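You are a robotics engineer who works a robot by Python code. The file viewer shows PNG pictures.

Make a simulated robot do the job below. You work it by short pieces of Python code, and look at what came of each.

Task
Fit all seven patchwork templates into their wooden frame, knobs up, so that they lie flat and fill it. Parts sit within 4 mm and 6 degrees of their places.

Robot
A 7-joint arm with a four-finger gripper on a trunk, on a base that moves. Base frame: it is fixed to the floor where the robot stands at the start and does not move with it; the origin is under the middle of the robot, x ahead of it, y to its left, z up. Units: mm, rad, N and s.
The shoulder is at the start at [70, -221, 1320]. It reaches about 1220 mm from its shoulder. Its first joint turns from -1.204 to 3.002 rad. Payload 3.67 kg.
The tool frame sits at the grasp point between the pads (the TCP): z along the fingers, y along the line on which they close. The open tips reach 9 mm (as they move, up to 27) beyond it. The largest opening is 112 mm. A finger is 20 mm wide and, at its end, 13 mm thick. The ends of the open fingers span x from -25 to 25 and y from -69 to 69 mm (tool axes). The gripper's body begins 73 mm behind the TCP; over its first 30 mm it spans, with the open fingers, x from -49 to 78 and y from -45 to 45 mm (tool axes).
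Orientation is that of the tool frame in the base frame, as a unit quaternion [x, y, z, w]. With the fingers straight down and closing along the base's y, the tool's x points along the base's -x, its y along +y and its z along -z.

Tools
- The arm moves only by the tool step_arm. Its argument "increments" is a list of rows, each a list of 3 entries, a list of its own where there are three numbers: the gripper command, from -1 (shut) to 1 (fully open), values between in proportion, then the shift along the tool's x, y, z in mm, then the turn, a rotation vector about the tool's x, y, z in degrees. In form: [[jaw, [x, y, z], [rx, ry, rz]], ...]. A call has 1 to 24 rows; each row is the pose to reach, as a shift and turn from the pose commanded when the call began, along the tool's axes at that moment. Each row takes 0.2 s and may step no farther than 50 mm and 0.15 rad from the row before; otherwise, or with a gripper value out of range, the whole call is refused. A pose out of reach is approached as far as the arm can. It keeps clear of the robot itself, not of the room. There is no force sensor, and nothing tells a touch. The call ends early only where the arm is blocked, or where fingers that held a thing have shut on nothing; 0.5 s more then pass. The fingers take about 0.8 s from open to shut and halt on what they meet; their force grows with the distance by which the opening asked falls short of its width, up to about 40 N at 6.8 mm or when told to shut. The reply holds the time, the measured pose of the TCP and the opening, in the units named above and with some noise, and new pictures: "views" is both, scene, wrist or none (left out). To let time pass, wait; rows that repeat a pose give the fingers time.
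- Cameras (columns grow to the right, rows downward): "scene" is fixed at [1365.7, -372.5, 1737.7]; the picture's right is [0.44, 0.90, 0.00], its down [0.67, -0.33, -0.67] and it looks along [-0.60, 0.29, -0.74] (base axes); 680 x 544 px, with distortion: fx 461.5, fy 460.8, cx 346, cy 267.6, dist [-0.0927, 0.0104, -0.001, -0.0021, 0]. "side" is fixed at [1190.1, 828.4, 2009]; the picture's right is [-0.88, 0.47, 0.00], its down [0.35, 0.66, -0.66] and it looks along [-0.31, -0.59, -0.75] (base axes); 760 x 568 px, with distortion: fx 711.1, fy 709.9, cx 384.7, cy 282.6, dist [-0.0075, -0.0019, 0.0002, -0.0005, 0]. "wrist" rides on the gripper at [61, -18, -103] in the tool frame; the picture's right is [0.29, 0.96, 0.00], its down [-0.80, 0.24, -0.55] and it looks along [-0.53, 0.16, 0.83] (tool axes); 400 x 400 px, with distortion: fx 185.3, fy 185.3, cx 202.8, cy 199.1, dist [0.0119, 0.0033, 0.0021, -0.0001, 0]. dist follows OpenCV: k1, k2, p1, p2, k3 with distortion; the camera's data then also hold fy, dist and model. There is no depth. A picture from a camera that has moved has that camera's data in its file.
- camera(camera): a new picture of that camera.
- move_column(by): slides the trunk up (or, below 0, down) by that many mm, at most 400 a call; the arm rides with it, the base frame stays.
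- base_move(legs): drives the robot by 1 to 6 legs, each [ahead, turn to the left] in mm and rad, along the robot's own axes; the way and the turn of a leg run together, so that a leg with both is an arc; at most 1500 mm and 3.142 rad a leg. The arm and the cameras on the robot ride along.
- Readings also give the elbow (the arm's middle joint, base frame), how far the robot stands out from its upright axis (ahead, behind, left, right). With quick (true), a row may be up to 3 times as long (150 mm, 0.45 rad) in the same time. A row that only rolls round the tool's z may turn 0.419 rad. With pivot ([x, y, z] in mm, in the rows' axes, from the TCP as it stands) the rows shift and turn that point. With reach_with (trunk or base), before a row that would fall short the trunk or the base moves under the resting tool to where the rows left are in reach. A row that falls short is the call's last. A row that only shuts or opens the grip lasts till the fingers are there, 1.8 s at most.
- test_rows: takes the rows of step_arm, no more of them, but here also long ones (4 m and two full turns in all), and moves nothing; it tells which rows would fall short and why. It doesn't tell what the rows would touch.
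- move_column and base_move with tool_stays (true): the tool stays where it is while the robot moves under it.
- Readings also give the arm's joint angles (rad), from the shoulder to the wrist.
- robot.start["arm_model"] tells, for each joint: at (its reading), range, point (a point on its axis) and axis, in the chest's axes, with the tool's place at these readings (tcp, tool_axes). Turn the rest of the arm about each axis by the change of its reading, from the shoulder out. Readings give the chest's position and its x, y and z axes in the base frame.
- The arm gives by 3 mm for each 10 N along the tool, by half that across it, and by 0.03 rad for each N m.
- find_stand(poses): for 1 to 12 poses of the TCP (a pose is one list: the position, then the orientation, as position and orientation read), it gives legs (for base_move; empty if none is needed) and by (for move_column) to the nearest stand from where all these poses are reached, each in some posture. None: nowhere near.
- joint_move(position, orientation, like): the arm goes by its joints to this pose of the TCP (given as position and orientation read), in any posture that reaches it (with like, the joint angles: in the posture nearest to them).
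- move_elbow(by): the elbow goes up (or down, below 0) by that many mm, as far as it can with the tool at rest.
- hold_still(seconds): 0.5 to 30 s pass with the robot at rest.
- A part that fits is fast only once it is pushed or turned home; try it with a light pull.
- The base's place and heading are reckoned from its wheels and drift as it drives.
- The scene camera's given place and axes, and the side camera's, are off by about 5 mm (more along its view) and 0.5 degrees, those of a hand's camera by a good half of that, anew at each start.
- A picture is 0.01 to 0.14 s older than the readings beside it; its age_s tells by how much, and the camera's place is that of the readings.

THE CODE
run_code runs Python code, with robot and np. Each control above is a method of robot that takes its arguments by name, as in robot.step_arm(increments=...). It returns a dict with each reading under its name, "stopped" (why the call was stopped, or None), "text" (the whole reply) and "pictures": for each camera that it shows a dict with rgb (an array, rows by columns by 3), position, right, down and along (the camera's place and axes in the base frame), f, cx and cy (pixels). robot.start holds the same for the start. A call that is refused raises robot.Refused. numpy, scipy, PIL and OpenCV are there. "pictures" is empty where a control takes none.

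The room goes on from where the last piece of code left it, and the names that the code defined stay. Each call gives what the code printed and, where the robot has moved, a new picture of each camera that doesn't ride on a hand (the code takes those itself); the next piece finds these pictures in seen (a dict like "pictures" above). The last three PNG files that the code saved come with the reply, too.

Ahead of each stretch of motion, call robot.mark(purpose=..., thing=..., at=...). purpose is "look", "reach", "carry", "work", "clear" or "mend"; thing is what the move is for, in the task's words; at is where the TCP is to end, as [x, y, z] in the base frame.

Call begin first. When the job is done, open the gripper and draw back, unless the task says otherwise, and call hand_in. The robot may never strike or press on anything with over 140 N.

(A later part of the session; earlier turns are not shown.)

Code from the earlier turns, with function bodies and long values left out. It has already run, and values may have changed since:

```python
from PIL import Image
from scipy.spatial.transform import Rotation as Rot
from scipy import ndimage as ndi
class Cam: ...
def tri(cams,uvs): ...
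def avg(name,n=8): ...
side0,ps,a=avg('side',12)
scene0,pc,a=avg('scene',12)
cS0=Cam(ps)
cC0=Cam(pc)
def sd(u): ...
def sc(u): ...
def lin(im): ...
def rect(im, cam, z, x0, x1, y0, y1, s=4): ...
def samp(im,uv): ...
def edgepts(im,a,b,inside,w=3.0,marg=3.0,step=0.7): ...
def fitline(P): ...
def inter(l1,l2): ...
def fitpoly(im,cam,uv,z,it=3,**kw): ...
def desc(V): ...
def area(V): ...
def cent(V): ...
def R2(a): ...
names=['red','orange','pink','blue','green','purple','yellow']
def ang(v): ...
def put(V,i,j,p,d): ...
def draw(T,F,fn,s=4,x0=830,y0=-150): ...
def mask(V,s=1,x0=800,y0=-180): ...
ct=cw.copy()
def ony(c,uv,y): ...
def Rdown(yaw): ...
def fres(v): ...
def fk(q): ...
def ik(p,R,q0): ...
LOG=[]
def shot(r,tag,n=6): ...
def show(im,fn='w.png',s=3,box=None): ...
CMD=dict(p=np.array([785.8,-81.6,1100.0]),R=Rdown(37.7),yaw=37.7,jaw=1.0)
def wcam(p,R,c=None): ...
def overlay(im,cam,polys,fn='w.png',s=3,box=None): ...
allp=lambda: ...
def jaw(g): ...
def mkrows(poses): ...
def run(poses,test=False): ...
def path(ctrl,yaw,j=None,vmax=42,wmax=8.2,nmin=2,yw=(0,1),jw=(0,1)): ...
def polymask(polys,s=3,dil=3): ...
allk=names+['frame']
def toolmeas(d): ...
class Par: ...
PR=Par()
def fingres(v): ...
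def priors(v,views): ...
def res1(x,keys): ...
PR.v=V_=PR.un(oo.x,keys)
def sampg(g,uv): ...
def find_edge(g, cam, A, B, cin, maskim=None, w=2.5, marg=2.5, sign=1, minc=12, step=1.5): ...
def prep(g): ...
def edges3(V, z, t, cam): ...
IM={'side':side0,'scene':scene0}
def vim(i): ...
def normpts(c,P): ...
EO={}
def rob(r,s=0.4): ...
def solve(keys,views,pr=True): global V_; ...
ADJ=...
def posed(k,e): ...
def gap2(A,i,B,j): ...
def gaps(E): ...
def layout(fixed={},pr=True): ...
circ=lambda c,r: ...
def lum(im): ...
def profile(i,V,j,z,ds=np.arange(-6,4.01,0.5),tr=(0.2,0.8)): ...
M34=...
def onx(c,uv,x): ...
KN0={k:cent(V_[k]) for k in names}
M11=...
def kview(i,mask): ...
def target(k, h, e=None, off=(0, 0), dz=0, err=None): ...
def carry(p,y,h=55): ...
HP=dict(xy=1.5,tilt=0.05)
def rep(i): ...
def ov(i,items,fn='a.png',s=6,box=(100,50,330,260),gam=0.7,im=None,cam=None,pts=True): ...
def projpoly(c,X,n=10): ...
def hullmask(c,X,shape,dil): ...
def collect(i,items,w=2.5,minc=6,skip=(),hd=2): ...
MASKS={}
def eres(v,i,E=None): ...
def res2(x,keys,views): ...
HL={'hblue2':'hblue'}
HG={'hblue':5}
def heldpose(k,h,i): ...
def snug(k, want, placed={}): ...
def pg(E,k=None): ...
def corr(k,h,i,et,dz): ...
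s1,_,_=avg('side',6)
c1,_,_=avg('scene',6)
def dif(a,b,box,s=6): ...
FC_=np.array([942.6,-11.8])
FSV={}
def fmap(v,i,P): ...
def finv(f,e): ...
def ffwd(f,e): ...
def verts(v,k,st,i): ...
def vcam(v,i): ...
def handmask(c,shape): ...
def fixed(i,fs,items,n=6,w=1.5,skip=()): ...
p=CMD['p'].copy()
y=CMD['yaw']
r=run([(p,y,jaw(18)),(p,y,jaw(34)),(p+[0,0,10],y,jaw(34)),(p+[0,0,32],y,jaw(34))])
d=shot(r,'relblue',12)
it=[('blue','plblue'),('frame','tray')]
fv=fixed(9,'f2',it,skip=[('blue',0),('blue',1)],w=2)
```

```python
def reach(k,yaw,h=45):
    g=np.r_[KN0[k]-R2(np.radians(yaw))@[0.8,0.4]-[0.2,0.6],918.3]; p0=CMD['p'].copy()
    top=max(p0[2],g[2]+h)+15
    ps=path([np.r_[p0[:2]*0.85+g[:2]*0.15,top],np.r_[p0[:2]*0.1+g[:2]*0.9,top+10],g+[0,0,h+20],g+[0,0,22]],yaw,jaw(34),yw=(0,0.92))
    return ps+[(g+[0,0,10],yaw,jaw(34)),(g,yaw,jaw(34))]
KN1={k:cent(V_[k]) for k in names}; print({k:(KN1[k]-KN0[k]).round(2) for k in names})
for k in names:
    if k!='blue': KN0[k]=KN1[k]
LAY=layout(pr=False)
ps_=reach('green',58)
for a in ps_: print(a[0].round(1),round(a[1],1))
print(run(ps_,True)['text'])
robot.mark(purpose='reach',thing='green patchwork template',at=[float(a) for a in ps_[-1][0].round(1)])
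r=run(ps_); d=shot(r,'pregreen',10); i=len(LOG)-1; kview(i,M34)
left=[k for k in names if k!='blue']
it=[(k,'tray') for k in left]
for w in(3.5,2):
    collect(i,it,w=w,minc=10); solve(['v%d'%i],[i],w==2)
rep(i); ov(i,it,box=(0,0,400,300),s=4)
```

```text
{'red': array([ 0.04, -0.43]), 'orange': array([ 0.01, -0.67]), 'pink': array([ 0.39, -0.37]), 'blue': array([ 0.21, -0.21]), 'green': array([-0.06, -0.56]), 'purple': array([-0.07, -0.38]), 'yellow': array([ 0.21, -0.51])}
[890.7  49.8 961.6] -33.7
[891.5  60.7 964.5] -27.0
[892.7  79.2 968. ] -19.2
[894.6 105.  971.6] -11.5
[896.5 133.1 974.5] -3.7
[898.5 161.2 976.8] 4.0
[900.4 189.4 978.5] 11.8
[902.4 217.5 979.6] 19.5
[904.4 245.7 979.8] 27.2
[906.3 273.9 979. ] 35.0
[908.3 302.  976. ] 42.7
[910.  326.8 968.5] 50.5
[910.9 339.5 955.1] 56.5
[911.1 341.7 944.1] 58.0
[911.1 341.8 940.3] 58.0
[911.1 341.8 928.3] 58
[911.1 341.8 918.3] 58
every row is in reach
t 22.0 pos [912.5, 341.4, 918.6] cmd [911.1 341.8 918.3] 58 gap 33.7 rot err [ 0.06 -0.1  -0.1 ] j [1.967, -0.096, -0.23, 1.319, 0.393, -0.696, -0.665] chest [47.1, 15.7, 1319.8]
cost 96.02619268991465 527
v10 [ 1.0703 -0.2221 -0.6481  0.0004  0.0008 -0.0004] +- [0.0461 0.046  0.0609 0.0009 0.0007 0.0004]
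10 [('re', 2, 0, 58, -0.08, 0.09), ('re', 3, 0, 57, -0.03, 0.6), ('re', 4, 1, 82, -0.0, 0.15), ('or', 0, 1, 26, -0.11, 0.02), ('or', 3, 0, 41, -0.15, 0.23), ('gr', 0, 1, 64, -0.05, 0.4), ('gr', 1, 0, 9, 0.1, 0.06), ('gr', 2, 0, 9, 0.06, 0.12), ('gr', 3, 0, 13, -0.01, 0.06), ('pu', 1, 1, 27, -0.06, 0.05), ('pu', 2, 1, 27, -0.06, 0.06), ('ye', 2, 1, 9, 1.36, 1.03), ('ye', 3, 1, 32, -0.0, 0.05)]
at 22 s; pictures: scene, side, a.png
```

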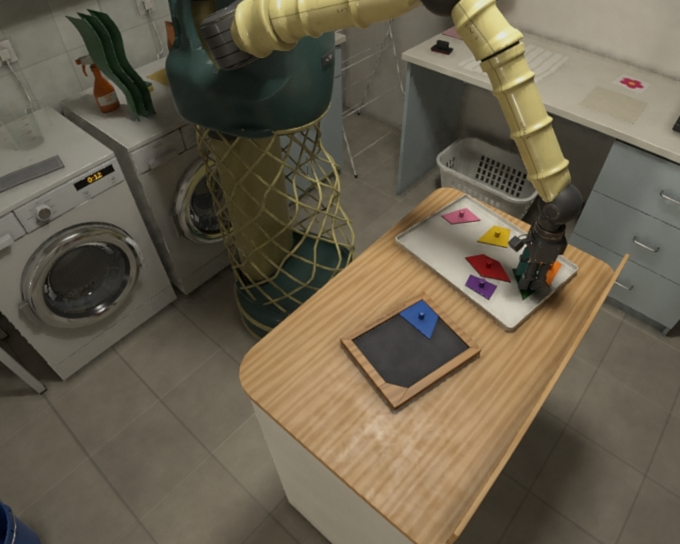

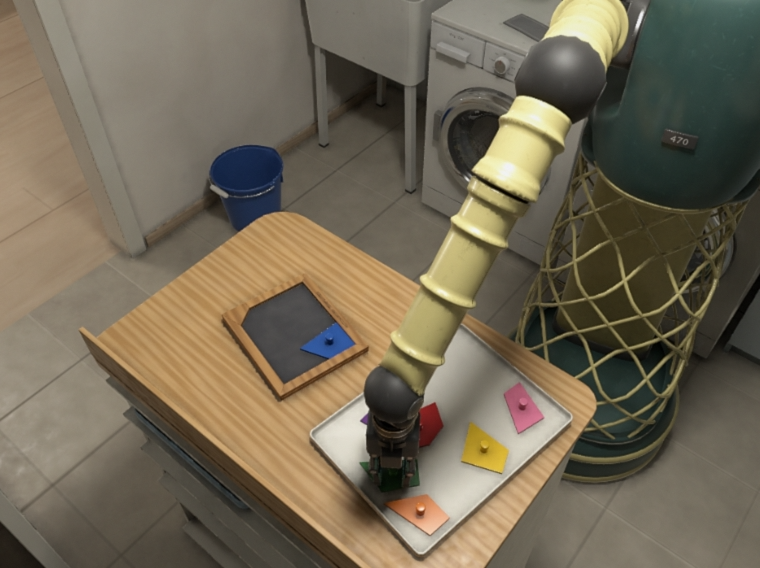

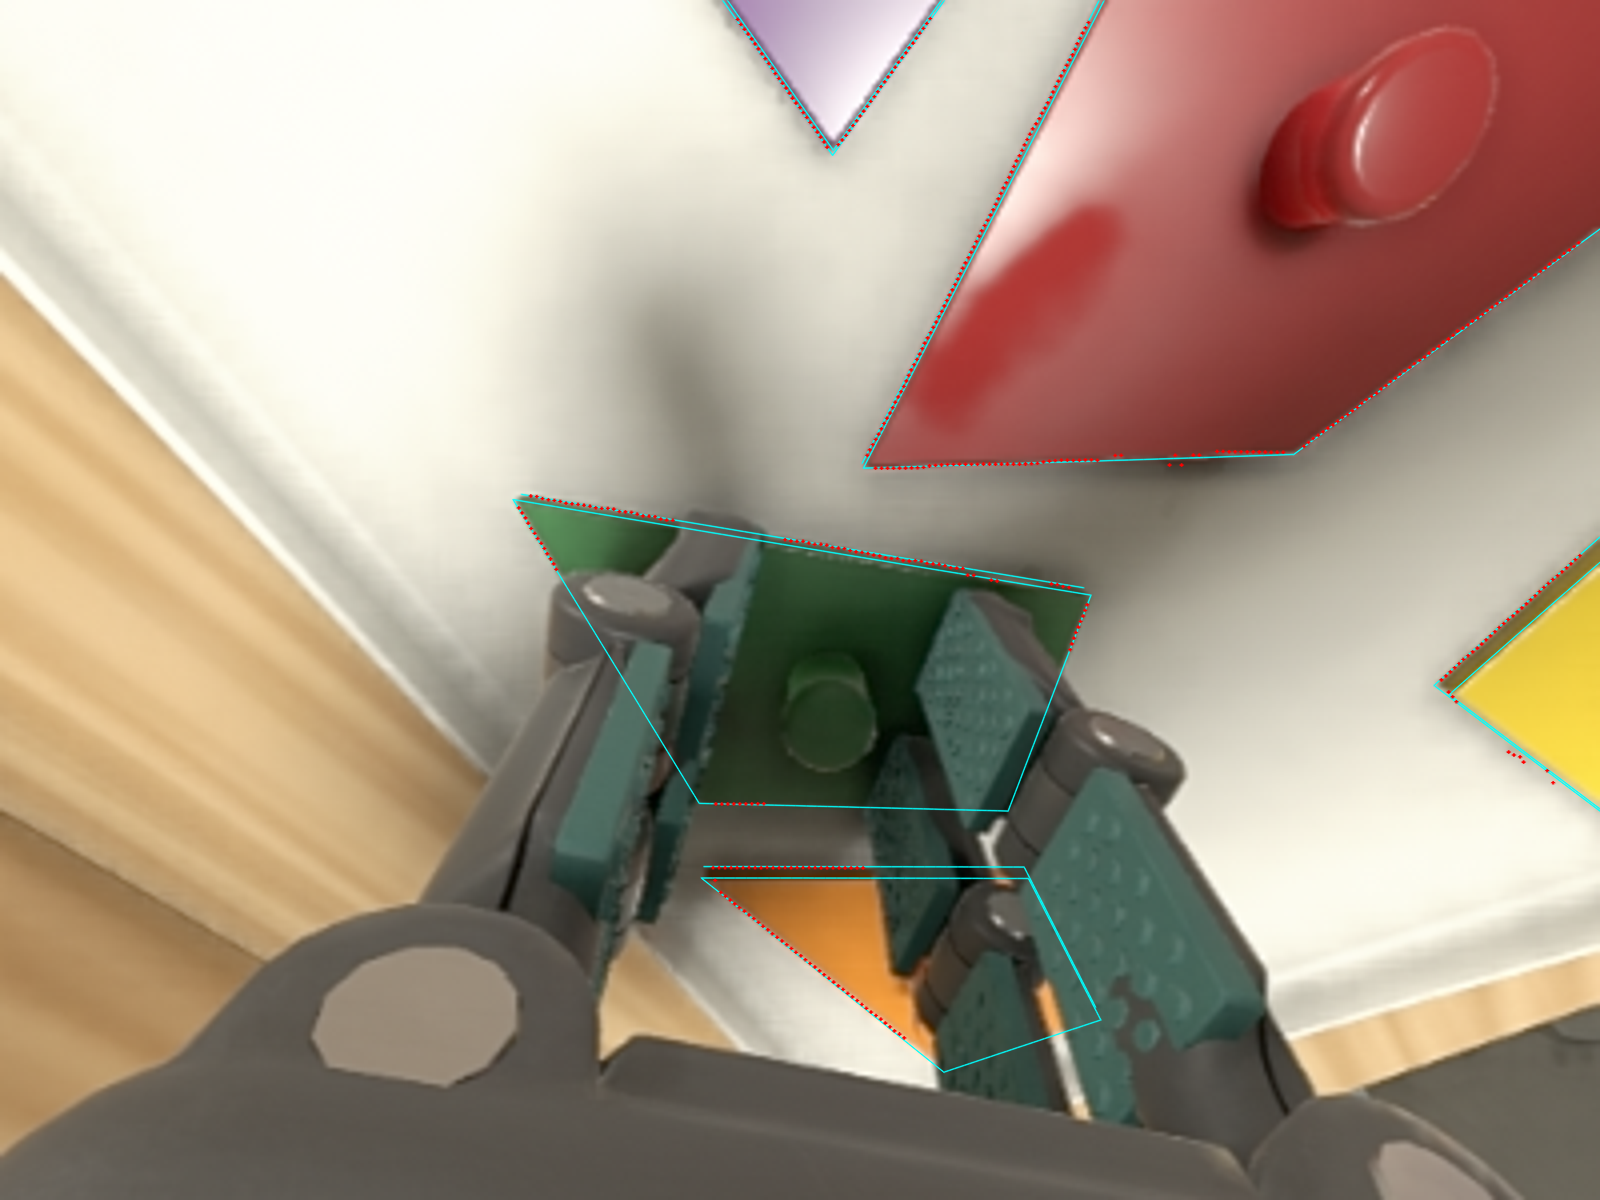

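```python
EO[10]=[e for e in EO[10] if (e[0],e[2])!=('yellow',2)]
fv10=fixed(10,'f2',[('blue','plblue'),('frame','tray')],n=8,skip=[('blue',0),('blue',1)])
def grip(k):
    r=run([(CMD['p'].copy(),CMD['yaw'],-1.0)]); d=shot(r,'grip'+k,10); i=len(LOG)-1; kview(i,M11); V_['v%d'%i]=V_['v%d'%(i-1)].copy()
    h='h'+k; V_[h]=np.array([1.2,0.6,-31.5,0,0,np.radians(-CMD['yaw'])]); HG[h]=i
    left.remove(k); it=[(k,h)]+[(a,'tray') for a in left]
    for w in(3.5,2.5,2):
        collect(i,it,w=w,minc=10); solve(['v%d'%i,h],[i],w==2)
    rep(i); print('turn in grip',np.degrees(V_[h][5])+CMD['yaw']); ov(i,it,box=(80,60,330,280),s=6); return i
i=grip('green')
```

```text
t 22.8 pos [912.7, 341.1, 918.1] cmd [911.1 341.8 918.3] 58 gap 11.0 rot err [ 0.06 -0.1  -0.1 ] j [1.965, -0.094, -0.23, 1.319, 0.393, -0.696, -0.665] chest [47.2, 15.5, 1319.7]
cost 92.73221483158085 498
v11 [ 1.0241 -0.2397 -0.2552  0.0007 -0.0012  0.0012] +- [0.0623 0.0561 0.098  0.0011 0.0009 0.0005]
hgreen [  1.4033   0.3135 -31.3134   0.       0.0049  -0.9922] +- [0.0921 0.0903 0.1235 0.0033 0.0047 0.0025]
11 [('gr', 0, 1, 70, 0.1, 0.55), ('gr', 1, 0, 15, 0.11, 0.09), ('gr', 3, 0, 25, 0.11, 0.08), ('re', 2, 0, 58, -0.11, 0.13), ('re', 3, 0, 59, -0.01, 0.56), ('re', 4, 1, 82, -0.04, 0.18), ('or', 3, 0, 12, -0.13, 0.05), ('pu', 1, 1, 26, -0.03, 0.05), ('pu', 2, 1, 27, -0.02, 0.07), ('ye', 2, 1, 11, 0.93, 0.89), ('ye', 3, 1, 32, -0.08, 0.07)]
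turn in grip 1.148872352573143
at 23 s; pictures: scene, side, a.png
```

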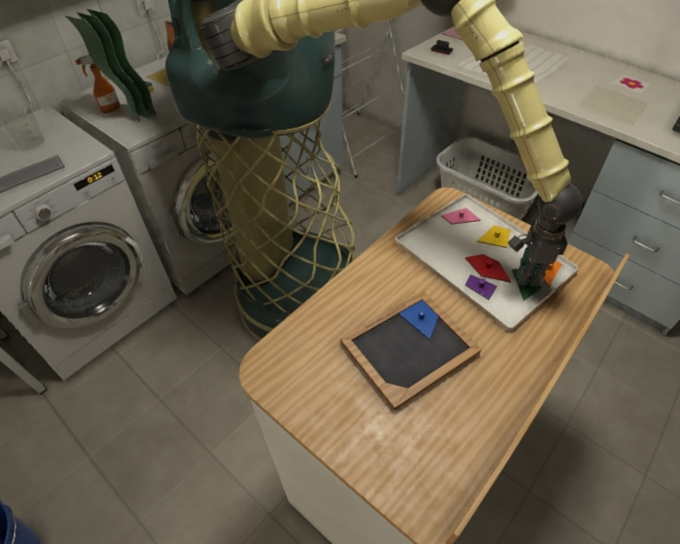

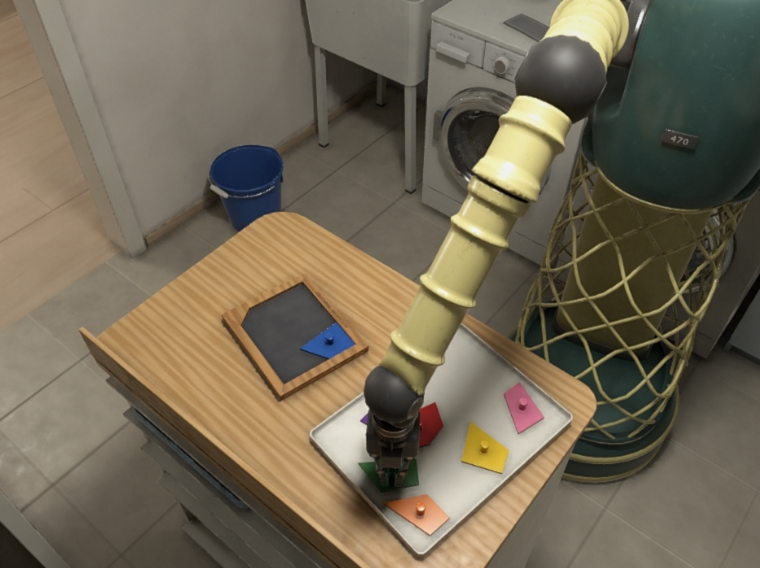

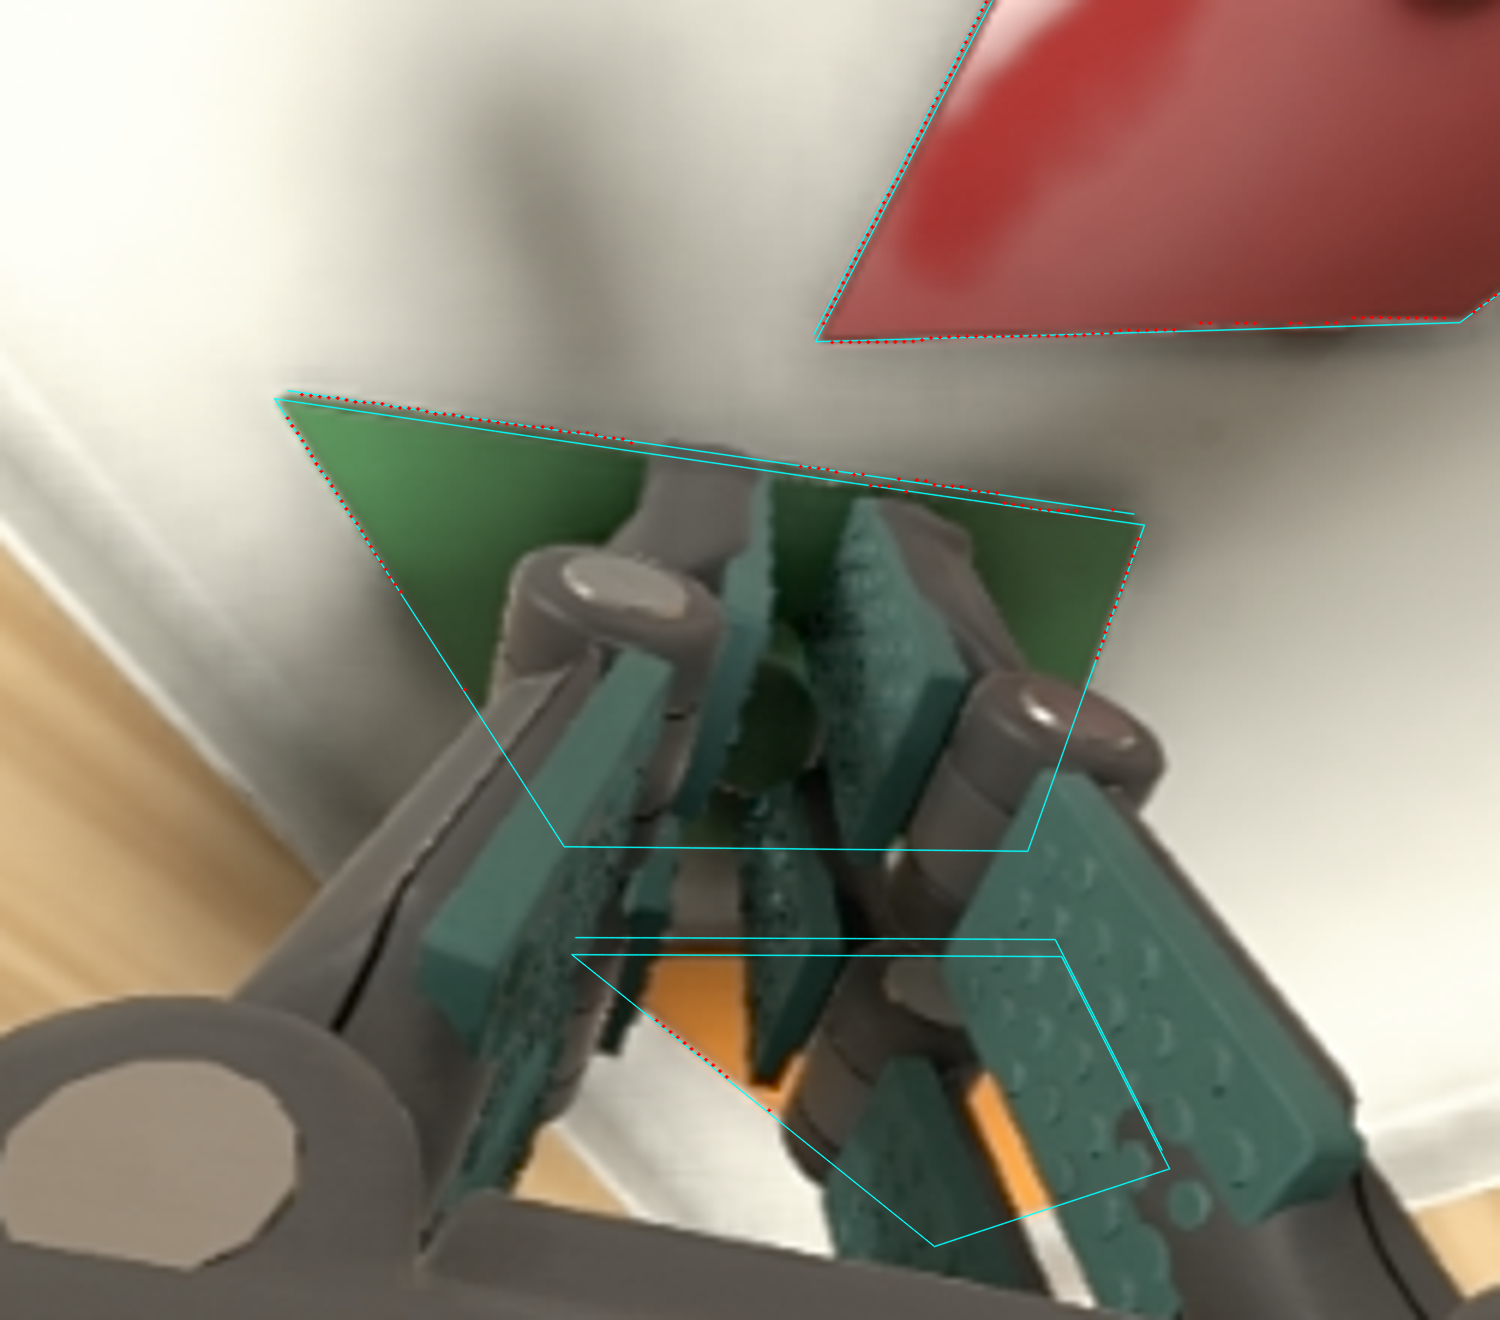

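```python
EO[11]=[e for e in EO[11] if (e[0],e[2])!=('yellow',2)]
views=[0,1,2,3,4,5,6,9,10,11,'side','scene']+fv10
def allkeys(views):
    ks=['mount','side','scene','zt','zr','zp','fing','th','bias','biasf','biast']+allk
    for i in views:
        if not isinstance(i,str): ks.append('v%d'%i)
        if i in FSV: ks.append(FSV[i])
        for e in EO[i]:
            if e[1]!='tray': ks.append(e[1])
    return list(dict.fromkeys(ks))
solve(allkeys(views),views); [rep(k) for k in fv10]
LAY=layout(); pg({'blue':V_['plblue']})
def wallprof(i,j,tr):
    c=vcam(V_,i); V=verts(V_,'frame','tray',i)[0]; a,b=V[j],V[(j+1)%5]; ds=np.arange(-1,9,0.5)
    P=a+np.linspace(*tr,150)[:,None,None]*(b-a)-ds[None,:,None]*np.array([0,0,1]); uv=c.proj(P)
    print(ds); print(ndi.map_coordinates(lum(vim(i)),[uv[...,1],uv[...,0]],order=3).mean(0).round())
wallprof(6,4,(0.6,0.85)); wallprof(9,4,(0.5,0.85)); wallprof(9,2,(0.37,0.55)); wallprof(1,2,(.2,.8)); wallprof(1,1,(.2,.8))
```

```text
cost 284.06145448753114 5738
mount [-4.9233 -0.7522  3.8064  0.0009 -0.0019  0.0012] +- [0.2079 0.1723 1.0382 0.0009 0.0008 0.001 ]
side [-2.9643  3.3157 -4.7183 -0.0007  0.0009  0.0055] +- [1.5857 1.6028 1.9147 0.0013 0.0012 0.001 ]
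scene [ 5.8073  3.8101  4.4104 -0.003   0.0067 -0.0023] +- [1.2351 1.177  1.8879 0.001  0.0013 0.0009]
zt [886.7665] +- [1.0813]
zr [898.1577] +- [1.088]
zp [895.7557] +- [1.1077]
fing [ 24.55     5.1097 -36.4536  24.6305   5.8389   8.7648] +- [0.3462 0.3546 1.0572 0.2953 0.4047 0.9618]
th [4.1535] +- [0.1323]
bias [-0.1649 -0.0665 -0.1177] +- [0.037  0.0293 0.0251]
biasf [-0.0238 -0.0052  0.0287] +- [0.0874 0.0788 0.0714]
biast [0.1553 0.1373 0.0191] +- [0.1838 0.1196 0.122 ]
red L [69.9 51.1 45.2 69.5 74.5] A [132.   76.6 130.8 140.   60.6] area -5596 [829.7 287.1]
orange L [74.3 54.9 44.7 93.3] A [ 48.4 119.   90.3 102.2] area -3819 [904.2 425. ]
pink L [41.9 84.4 61.4 85.8] A [116.7  76.8  98.1  68.4] area -4172 [641.5 337.6]
blue L [69.1 57.1 66.5 93.7] A [ 82.1  89.9 122.5  65.5] area -4806 [683.7 211. ]
green L [100.9  47.2  65.8  66.5] A [ 57.7  89.8  98.  114.5] area -4371 [911.3 343.3]
purple L [38.6 72.  50.5 68.9] A [102.9  87.   87.6  82.4] area -3111 [873.  232.2]
yellow L [86.7 46.9 73.3 81.5] A [ 63.3 111.5  91.9  93.3] area -4872 [750.4 377.9]
frame L [200.1 160.7 170.4  45.2 125.3] A [ 90.   89.8  89.9 130.7 139.6] area -31505 [942.6 -11.9]
v0 [ 0.3316  0.3402  0.0143 -0.0011  0.0005 -0.0002] +- [0.3688 0.3603 0.3718 0.0009 0.0011 0.0009]
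v1 [ 0.8303  0.1541 -0.514  -0.0018  0.0008  0.0013] +- [0.2846 0.2806 0.2549 0.0009 0.0011 0.0008]
v2 [ 0.0974 -0.1656  0.3989 -0.0029  0.0042 -0.0036] +- [0.2226 0.2097 0.222  0.0009 0.0008 0.0007]
v3 [0.5838 0.3722 0.2085 0.0018 0.0021 0.0019] +- [0.2473 0.2472 0.2433 0.0011 0.0011 0.0007]
v4 [ 0.8644  0.8699  0.6916 -0.0006  0.0048  0.001 ] +- [0.2452 0.2374 0.2267 0.001  0.001  0.0007]
v5 [-0.4005  0.7845  0.4817 -0.0043  0.0012 -0.0007] +- [0.2804 0.3106 0.2706 0.0011 0.0013 0.0012]
hblue [  1.3619   0.8657 -31.7769   0.0042  -0.0028  -0.6648] +- [0.2485 0.2404 1.0787 0.0039 0.0038 0.0025]
v6 [-0.3638  0.3481 -0.0132  0.0018 -0.0017 -0.0009] +- [0.2622 0.278  0.2823 0.0013 0.0013 0.001 ]
hblue2 [  1.0437   0.7088 -31.7862   0.0047  -0.0029  -0.6577] +- [0.2977 0.2437 1.089  0.0055 0.0055 0.003 ]
v9 [-1.3383  0.9457  1.1311  0.0016 -0.0008  0.0007] +- [0.2742 0.2903 0.267  0.0012 0.0012 0.0011]
f2 [-1.1005  1.212   0.    ] +- [0.1148 0.127  0.0014]
plblue [893.0946  46.3584  -1.2853] +- [0.5791 0.3931 0.0041]
v10 [ 0.952  -0.0898 -0.4288 -0.0003 -0.0006 -0.0015] +- [0.274  0.2595 0.2232 0.0011 0.001  0.0008]
v11 [ 1.1251 -0.1986 -0.3078  0.0001 -0.0008 -0.0019] +- [0.2759 0.2606 0.2321 0.0012 0.001  0.001 ]
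hgreen [  1.2693   0.148  -31.1475   0.0005   0.0013  -0.9905] +- [0.2849 0.281  1.0703 0.0034 0.0048 0.0031]
side_10 [('bl', 2, 2, 19, 0.01, 0.08), ('bl', 3, 2, 26, -0.03, 0.3), ('fr', 0, 0, 51, 0.06, 0.1), ('fr', 1, 1, 51, -0.0, 0.08), ('fr', 2, 1, 46, 0.04, 0.04), ('fr', 3, 0, 10, -0.02, 0.04), ('fr', 4, 0, 37, -0.06, 0.05)]
scene_10 [('bl', 2, 2, 13, -0.05, 0.1), ('bl', 3, 2, 24, 0.01, 0.11), ('fr', 0, 0, 52, 0.01, 0.13), ('fr', 1, 0, 43, -0.02, 0.11), ('fr', 2, 1, 47, 0.02, 0.05), ('fr', 3, 1, 12, -0.01, 0.07), ('fr', 4, 1, 34, 0.0, 0.06)]
mean gap 0.5555417713681972
('red', 1, 'frame', 2) [0.24 0.26]
('red', 2, 'frame', 3) [0.82 0.7 ]
('red', 3, 'frame', 4) [0.77 0.13]
('orange', 1, 'frame', 4) [0.47 0.43]
('orange', 2, 'frame', 0) [0.52 0.27]
('pink', 1, 'frame', 0) [0.39 0.85]
('blue', 0, 'frame', 0) [0.69 0.8 ]
('blue', 1, 'frame', 1) [0.44 0.42]
('green', 0, 'frame', 1) [0.55 0.7 ]
('green', 1, 'frame', 2) [0.7  0.81]
('purple', 3, 'frame', 2) [0.64 0.6 ]
('red', 4, 'orange', 0) [0.37 0.26]
('blue', 2, 'green', 3) [0.95 0.61]
('pink', 0, 'orange', 3) [0.71 0.43]
('yellow', 3, 'orange', 3) [0.39 0.23]
('yellow', 3, 'red', 0) [0.33 0.5 ]
('purple', 0, 'red', 0) [0.73 1.  ]
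('pink', 2, 'blue', 3) [0.55 0.62]
('yellow', 1, 'blue', 3) [0.43 0.6 ]
('yellow', 1, 'green', 2) [0.18 0.18]
('purple', 2, 'green', 2) [0.78 0.97]
('pink', 3, 'yellow', 0) [0.79 0.45]
('yellow', 2, 'purple', 1) [0.48 0.82]
red [987.36 -71.6 ] -158.39
orange [913.29 -87.93] 84.2
pink [891.3  -25.36] 10.51
blue [893.59  46.13] -73.87
green [969.39  65.85] -147.67
purple [998.61   8.79] 76.52
yellow [947.17 -13.56] -25.96
   ('blue', 0, 'frame', 0) [0.37 0.2 ]
   ('blue', 1, 'frame', 1) [0.29 0.05]
[-1.  -0.5  0.   0.5  1.   1.5  2.   2.5  3.   3.5  4.   4.5  5.   5.5  6.   6.5  7.   7.5  8.   8.5]
[199. 181. 144. 107.  87.  84.  84.  84.  82.  80.  78.  77.  75.  73.  70.  75.  91. 108. 115. 114.]
[-1.  -0.5  0.   0.5  1.   1.5  2.   2.5  3.   3.5  4.   4.5  5.   5.5  6.   6.5  7.   7.5  8.   8.5]
[170. 153. 126.  99.  80.  73.  72.  74.  74.  74.  74.  73.  72.  71.  72.  79.  90. 100. 105. 105.]
[-1.  -0.5  0.   0.5  1.   1.5  2.   2.5  3.   3.5  4.   4.5  5.   5.5  6.   6.5  7.   7.5  8.   8.5]
[180. 160. 133. 103.  78.  62.  55.  54.  56.  58.  58.  58.  59.  60.  63.  67.  72.  76.  78.  78.]
[-1.  -0.5  0.   0.5  1.   1.5  2.   2.5  3.   3.5  4.   4.5  5.   5.5  6.   6.5  7.   7.5  8.   8.5]
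[176. 157. 136. 114.  95.  79.  69.  63.  60.  61.  63.  67.  71.  74.  78.  81.  84.  86.  86.  86.]
[-1.  -0.5  0.   0.5  1.   1.5  2.   2.5  3.   3.5  4.   4.5  5.   5.5  6.   6.5  7.   7.5  8.   8.5]
[169. 152. 134. 115.  99.  85.  76.  69.  66.  65.  67.  70.  74.  79.  84.  89.  94.  96.  97.  97.]
at 23 s; pictures: none, as the robot has not moved
```

```python
def res2(x,keys,views):
    v=PR.un(x,keys); r=[]
    for i in views:
        for e in eres(v,i): r.append(rob(e)/(0.12*np.sqrt(max(len(e),6)/2)))
    for k in keys:
        if k.startswith('h'):
            if k in HL: r.append((v[k]-v[HL[k]])/np.array([.3,.3,.15,.004,.004,.02]))
            else: r.append(np.r_[v[k][:2]/HP['xy'],v[k][3:5]/HP['tilt']])
            if k in HG:
                i=HG[k]; Xt,_=verts(v,k[1:],k,i); r.append((Xt[:,2]-v['zt'][0])/0.3)
        if k in PP: r.append((v[k]-PP[k][0])/PP[k][1])
    r.append((v['zp']-v['zr']+2.9)/0.2)
    return np.r_[np.concatenate(r),priors(v,[i for i in views if not isinstance(i,str)]),v['bias']/0.15,v['biasf']/0.15,v['biast']/0.25]
PP={}
solve(allkeys(views),views,False); print(V_['zp'],V_['zr']); pg({'blue':V_['plblue']})
LAY=layout(pr=False); FCUR='f2'; PL={'blue':'plblue'}
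placed=lambda:{k:V_[s] for k,s in PL.items()}
e=snug('green',{('frame',1):0,('frame',2):0}); pg({**placed(),'green':e},'green')
e=snug('green',{('frame',1):3.5,('frame',2):3.5})
p,y=target('green','hgreen',ffwd(V_[FCUR],e),dz=5.7,err=np.array([-0.2,0.4,0,0,0,0])); print(p,y)
ps_=carry(p,y,45); print(len(ps_))
for a in ps_: print(a[0].round(1),round(a[1],1))
```

```text
[895.44633375] [898.2035565]
   ('blue', 0, 'frame', 0) [0.4  0.24]
   ('blue', 1, 'frame', 1) [0.4  0.16]
   ('green', 0, 'frame', 1) [ 0.01 -0.01]
   ('green', 1, 'frame', 2) [-0.01  0.01]
   ('blue', 2, 'green', 3) [2.16 1.69]
[966.01173019  64.72205176 932.30069266] -90.82998820726839
28
[911.1 341.8 923.3] 58
[911.1 341.8 929.5] 58.0
[911.1 341.6 933.3] 58.0
[911.4 340.4 939.4] 57.8
[912.1 336.8 947.2] 55.0
[913.6 329.  955.1] 49.1
[916.  317.1 961.4] 41.2
[918.9 302.2 966.1] 33.2
[922.  286.6 969.3] 25.3
[925.2 270.8 971.4] 17.4
[928.3 255.  973. ] 9.4
[931.4 239.1 974.1] 1.5
[934.6 223.3 974.9] -6.4
[937.7 207.4 975.4] -14.4
[940.9 191.5 975.6] -22.3
[944.  175.6 975.6] -30.2
[947.2 159.7 975.3] -38.2
[950.3 143.8 974.8] -46.1
[953.5 127.9 973.9] -54.0
[956.6 112.1 972.5] -61.9
[959.7  96.6 970.4] -69.9
[962.3  83.5 967.4] -77.8
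[964.3  73.4 963. ] -85.1
[965.5  67.2 957.1] -89.5
[965.9  65.1 951.3] -90.8
[966.   64.7 947.5] -90.8
[966.   64.7 940.3] -90.8
[966.   64.7 932.3] -90.8
at 23 s; pictures: none, as the robot has not moved
```

```python
def carry(p,y,h=45):
    p0=CMD['p'].copy(); y0=CMD['yaw']; j=CMD['jaw']
    save=dict(CMD); CMD['p']=p0+[0,0,14]; n=int(np.ceil(abs(y-y0)/8.4))+1
    mid=path([p0+[0,0,h+15],np.r_[p0[:2]*0.8+p[:2]*0.2,p0[2]+h+15],np.r_[p0[:2]*0.1+p[:2]*0.9,p0[2]+h+15],p+[0,0,h],p+[0,0,14]],y0,nmin=n+2)
    CMD.update(save); mid=mid[:-1]
    w=np.ones(len(mid)); w[0]=0; w[1]=0.5; w[-1]=0.5; Y=y0+(y-y0)*np.cumsum(w)/w.sum()
    return [(p0+[0,0,6],y0,j)]+[(m[0],float(a),j) for m,a in zip(mid,Y)]+[(p+[0,0,7],y,j),(p,y,j)]
ps_=carry(p,y,45); print(len(ps_))
for a in ps_: print(a[0].round(1),round(a[1],1))
t=run(ps_,True)['text']; print(t)
assert 'every row' in t
robot.mark(purpose='carry',thing='green patchwork template',at=[float(a) for a in target('green','hgreen')[0].round(1)])
r=run(ps_)
def hover(k,r,h,hprev,skip,tag='hover',fitheld=True,ws=(3.5,2),box=(80,60,330,280)):
    global FCUR
    d=shot(r,tag+k,12); i=len(LOG)-1; kview(i,M11); V_['v%d'%i]=np.zeros(6)
    fn='f%d'%i; V_[fn]=V_[FCUR].copy(); FSV[i]=fn; FCUR=fn
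    fv=fixed(i,fn,[('frame','tray')],w=2,n=4); solve([fn],fv,False)
    if h!=hprev: V_[h]=V_[hprev].copy(); HL[h]=hprev
    it=[(k,h),('frame','tray')]+list(PL.items())
    for w in ws:
        collect(i,it,w=w,skip=skip); solve(['v%d'%i]+([h] if fitheld else []),[i],w==ws[-1])
    print('frame',V_[fn].round(4)); rep(i); report(k,h,i)
    ov(i,it,box=box,s=6); ov(i,[],'b.png',box=(0,0,400,300),s=4,pts=False); return i,it
def report(k,h,i):
    e,z=heldpose(k,h,i); e=finv(V_[FSV[i]],e); print('held in frame',e[:2].round(2),np.degrees(e[2]).round(2),'dz',(z-V_['zp']).round(2)); pg({**placed(),k:e},k); return e
WALL=[(a,i) for a,i,b,j in ADJ if b=='frame']
i,it=hover('green',r,'hgreen2','hgreen',[('blue',0),('blue',1)])
```

```text
23
[911.1 341.8 924.3] 58
[911.1 341.8 934.2] 58.0
[911.2 341.1 939.8] 53.9
[911.9 337.6 948.6] 45.6
[913.8 328.1 957.5] 37.3
[916.8 312.7 964.2] 29.1
[920.6 293.8 968.8] 20.8
[924.4 274.5 971.6] 12.5
[928.3 255.  973.4] 4.3
[932.1 235.5 974.6] -4.0
[936.  216.  975.3] -12.3
[939.9 196.5 975.7] -20.5
[943.8 176.9 975.7] -28.8
[947.6 157.4 975.3] -37.1
[951.5 137.9 974.6] -45.4
[955.4 118.4 973.2] -53.6
[959.2  99.1 970.8] -61.9
[962.4  82.7 967.1] -70.2
[964.8  71.1 961.4] -78.4
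[965.8  65.7 953.8] -86.7
[966.   64.8 948.2] -90.8
[966.   64.7 939.3] -90.8
[966.   64.7 932.3] -90.8
every row is in reach
t 27.9 pos [966.2, 64.9, 932.0] cmd [966.   64.7 932.3] -90.83 gap 11.0 rot err [-0.08 -0.24 -0.06] j [1.916, -0.066, -0.716, 1.543, 1.058, -0.81, 1.129] chest [47.1, 15.4, 1320.4]
cost 59.959475000546874 489
v12 [ 0.684   0.7855 -0.262  -0.0004 -0.0032  0.0017] +- [0.1807 0.1076 0.2358 0.0012 0.0013 0.0009]
hgreen2 [  1.1165   0.2542 -31.2695   0.001   -0.0006  -0.983 ] +- [0.1017 0.0922 0.1091 0.0039 0.0038 0.0025]
frame [-1.1205  1.319   0.0026]
12 [('gr', 0, 2, 68, -0.18, 0.93), ('gr', 1, 2, 16, -0.04, 0.04), ('gr', 3, 2, 33, -0.05, 0.2), ('fr', 0, 0, 86, 0.01, 0.08), ('fr', 1, 1, 158, -0.03, 0.26), ('bl', 3, 2, 49, -0.01, 0.11)]
held in frame [968.35  62.99] -147.2 dz [5.06 5.46 5.54 5.29]
   ('green', 0, 'frame', 1) [3.71 3.03]
   ('green', 1, 'frame', 2) [2.3  2.02]
   ('blue', 2, 'green', 3) [-1.79 -1.83]
at 28 s; pictures: scene, side, a.png, b.png
```

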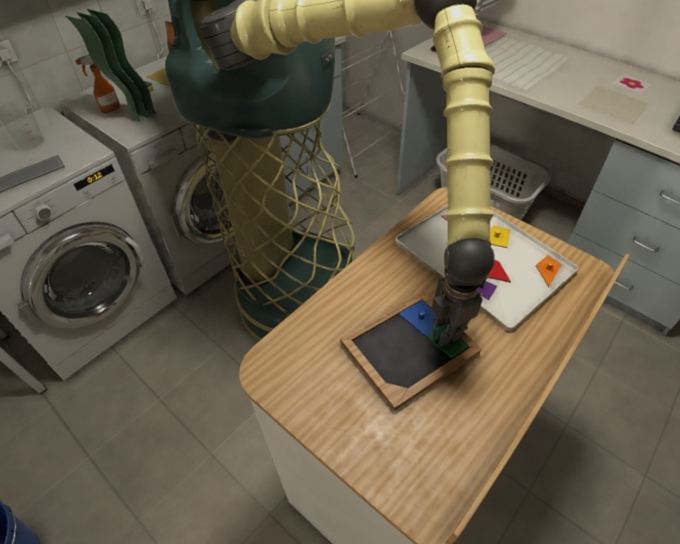

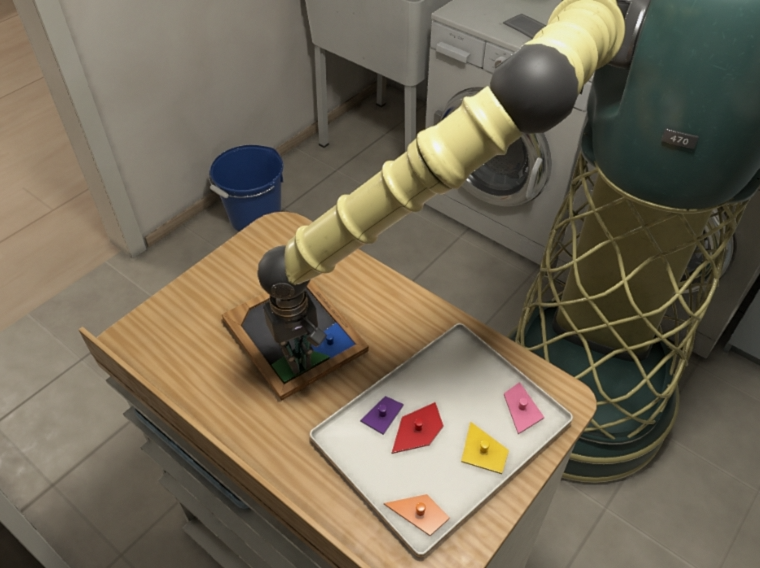

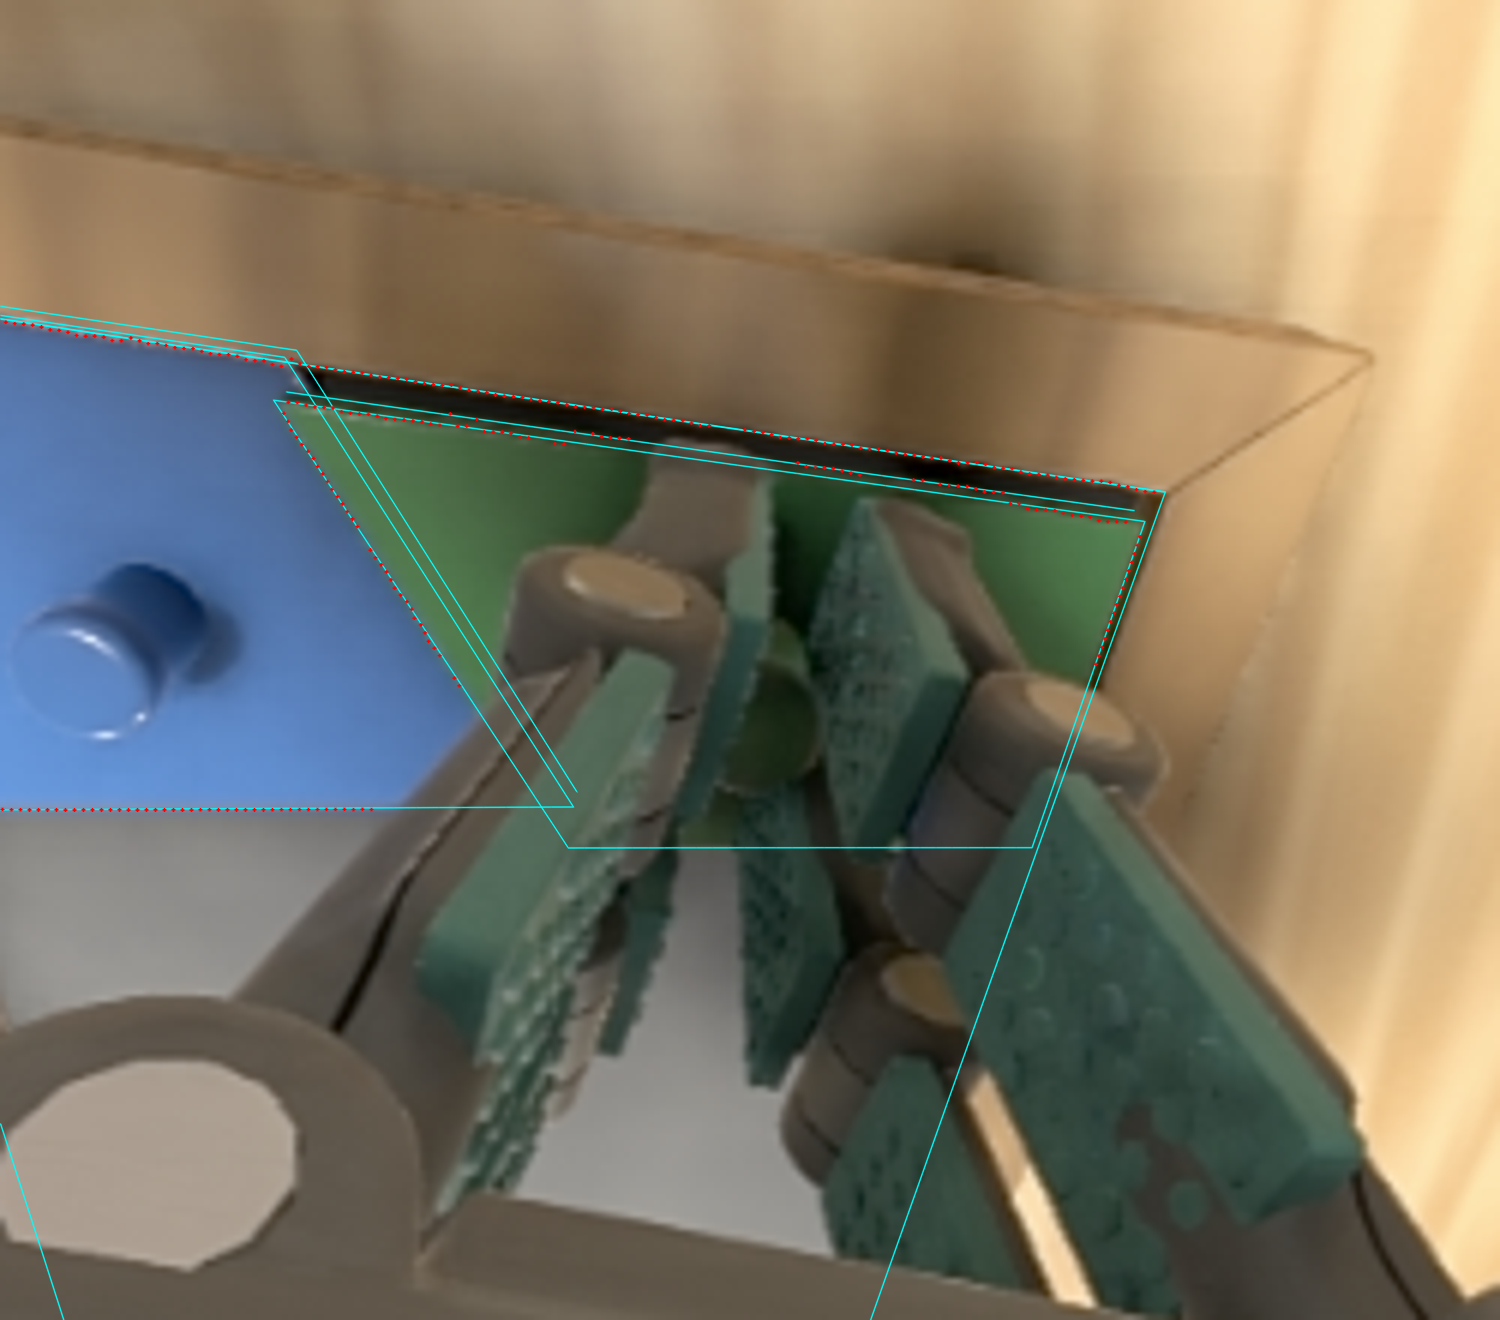

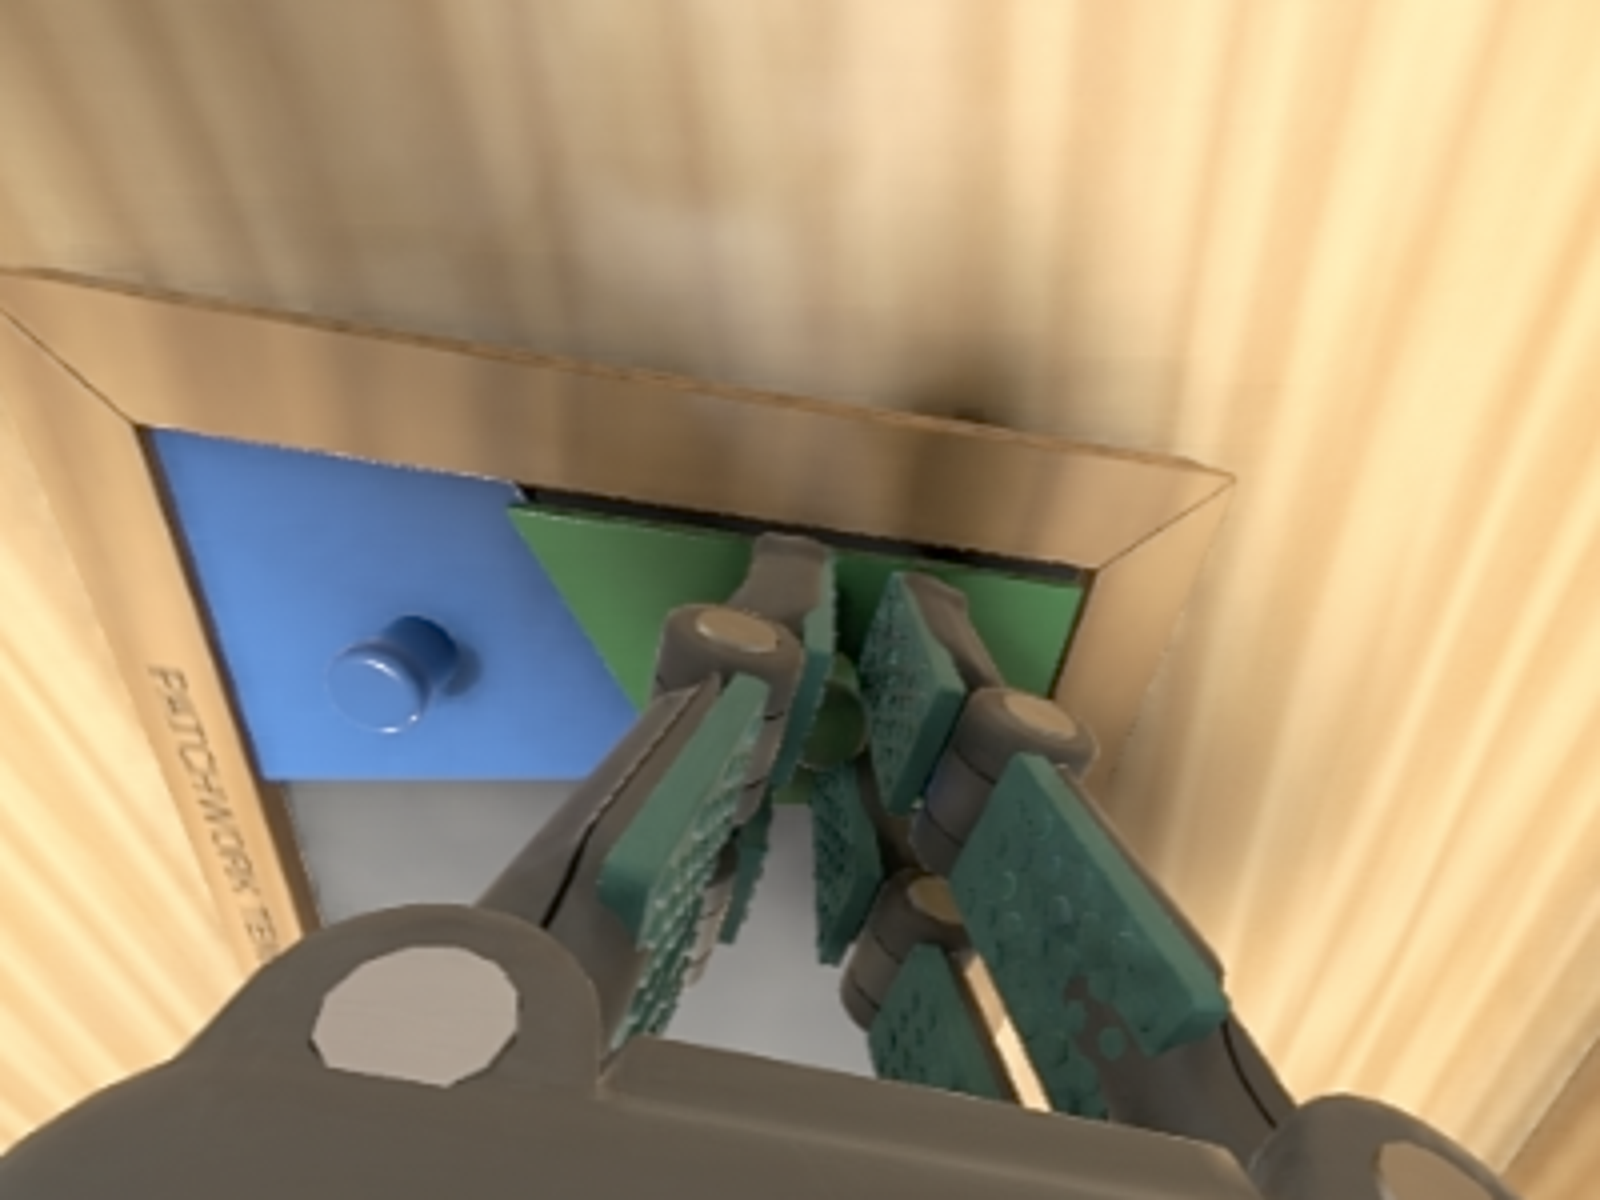

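```python
def corr(k,h,i,et,dz):
    et=ffwd(V_[FSV[i]],et); e,z=heldpose(k,h,i); da=(et[2]-e[2]+np.pi)%(2*np.pi)-np.pi
    return CMD['p']+np.r_[et[:2]-e[:2],V_['zp'][0]+dz-z.mean()],CMD['yaw']+np.degrees(da)
collect(12,it,w=1.5,skip=[('blue',0),('blue',1)],hd=0); solve(['v12','hgreen2'],[12]); rep(12); report('green','hgreen2',12)
et=snug('green',{('frame',1):-0.6,('frame',2):-0.3})
p,y=corr('green','hgreen2',12,et,5.0); print(p-CMD['p'],y-CMD['yaw'])
r=run(path([p],y,vmax=3))
i,it=hover('green',r,'hgreen2','hgreen2',[('blue',0),('blue',1),('green',0),('green',1),('green',3)],tag='slide',fitheld=False)
```

```text
cost 43.27514027955283 490
v12 [ 0.3702  0.6292 -0.7141 -0.0012 -0.003   0.0023] +- [0.108  0.083  0.1105 0.0012 0.0013 0.0008]
hgreen2 [  1.392    0.2844 -31.3192   0.0012  -0.0004  -0.9861] +- [0.0818 0.087  0.1071 0.0039 0.0038 0.0021]
12 [('gr', 0, 2, 50, -0.12, 0.57), ('gr', 1, 2, 16, -0.05, 0.05), ('gr', 3, 2, 33, -0.08, 0.18), ('fr', 0, 0, 87, 0.05, 0.07), ('fr', 1, 1, 157, -0.09, 0.26), ('fr', 2, 0, 19, 0.04, 0.06), ('bl', 3, 2, 49, -0.12, 0.1)]
held in frame [968.05  62.53] -147.34 dz [4.55 4.94 5.04 4.81]
   ('green', 0, 'frame', 1) [3.98 3.55]
   ('green', 1, 'frame', 2) [2.59 2.43]
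   ('blue', 2, 'green', 3) [-2.18 -2.38]
[2.1920797  4.68113228 0.16517875] -0.2367361081438446
t 28.7 pos [967.5, 69.3, 930.4] cmd [968.2  69.4 932.5] -91.07 gap 11.0 rot err [-0.24 -0.08 -0.07] j [1.909, -0.072, -0.719, 1.531, 1.052, -0.819, 1.148] chest [47.3, 15.0, 1320.4]
cost 28.89130681740387 264
v13 [-0.0613 -0.038  -0.5916 -0.0045 -0.0004  0.0022] +- [0.1825 0.1493 0.231  0.0012 0.0013 0.0011]
frame [-1.0629  1.5536  0.0037]
13 [('fr', 0, 0, 83, 0.03, 0.09), ('fr', 1, 1, 60, -0.07, 0.3), ('bl', 3, 2, 48, 0.01, 0.2)]
held in frame [969.77  66.17] -147.65 dz [4.95 5.03 5.27 5.26]
   ('green', 0, 'frame', 1) [0.29 0.41]
   ('green', 1, 'frame', 2) [0.28 0.37]
   ('blue', 2, 'green', 3) [1.76 1.21]
at 29 s; pictures: scene, side, a.png, b.png
```

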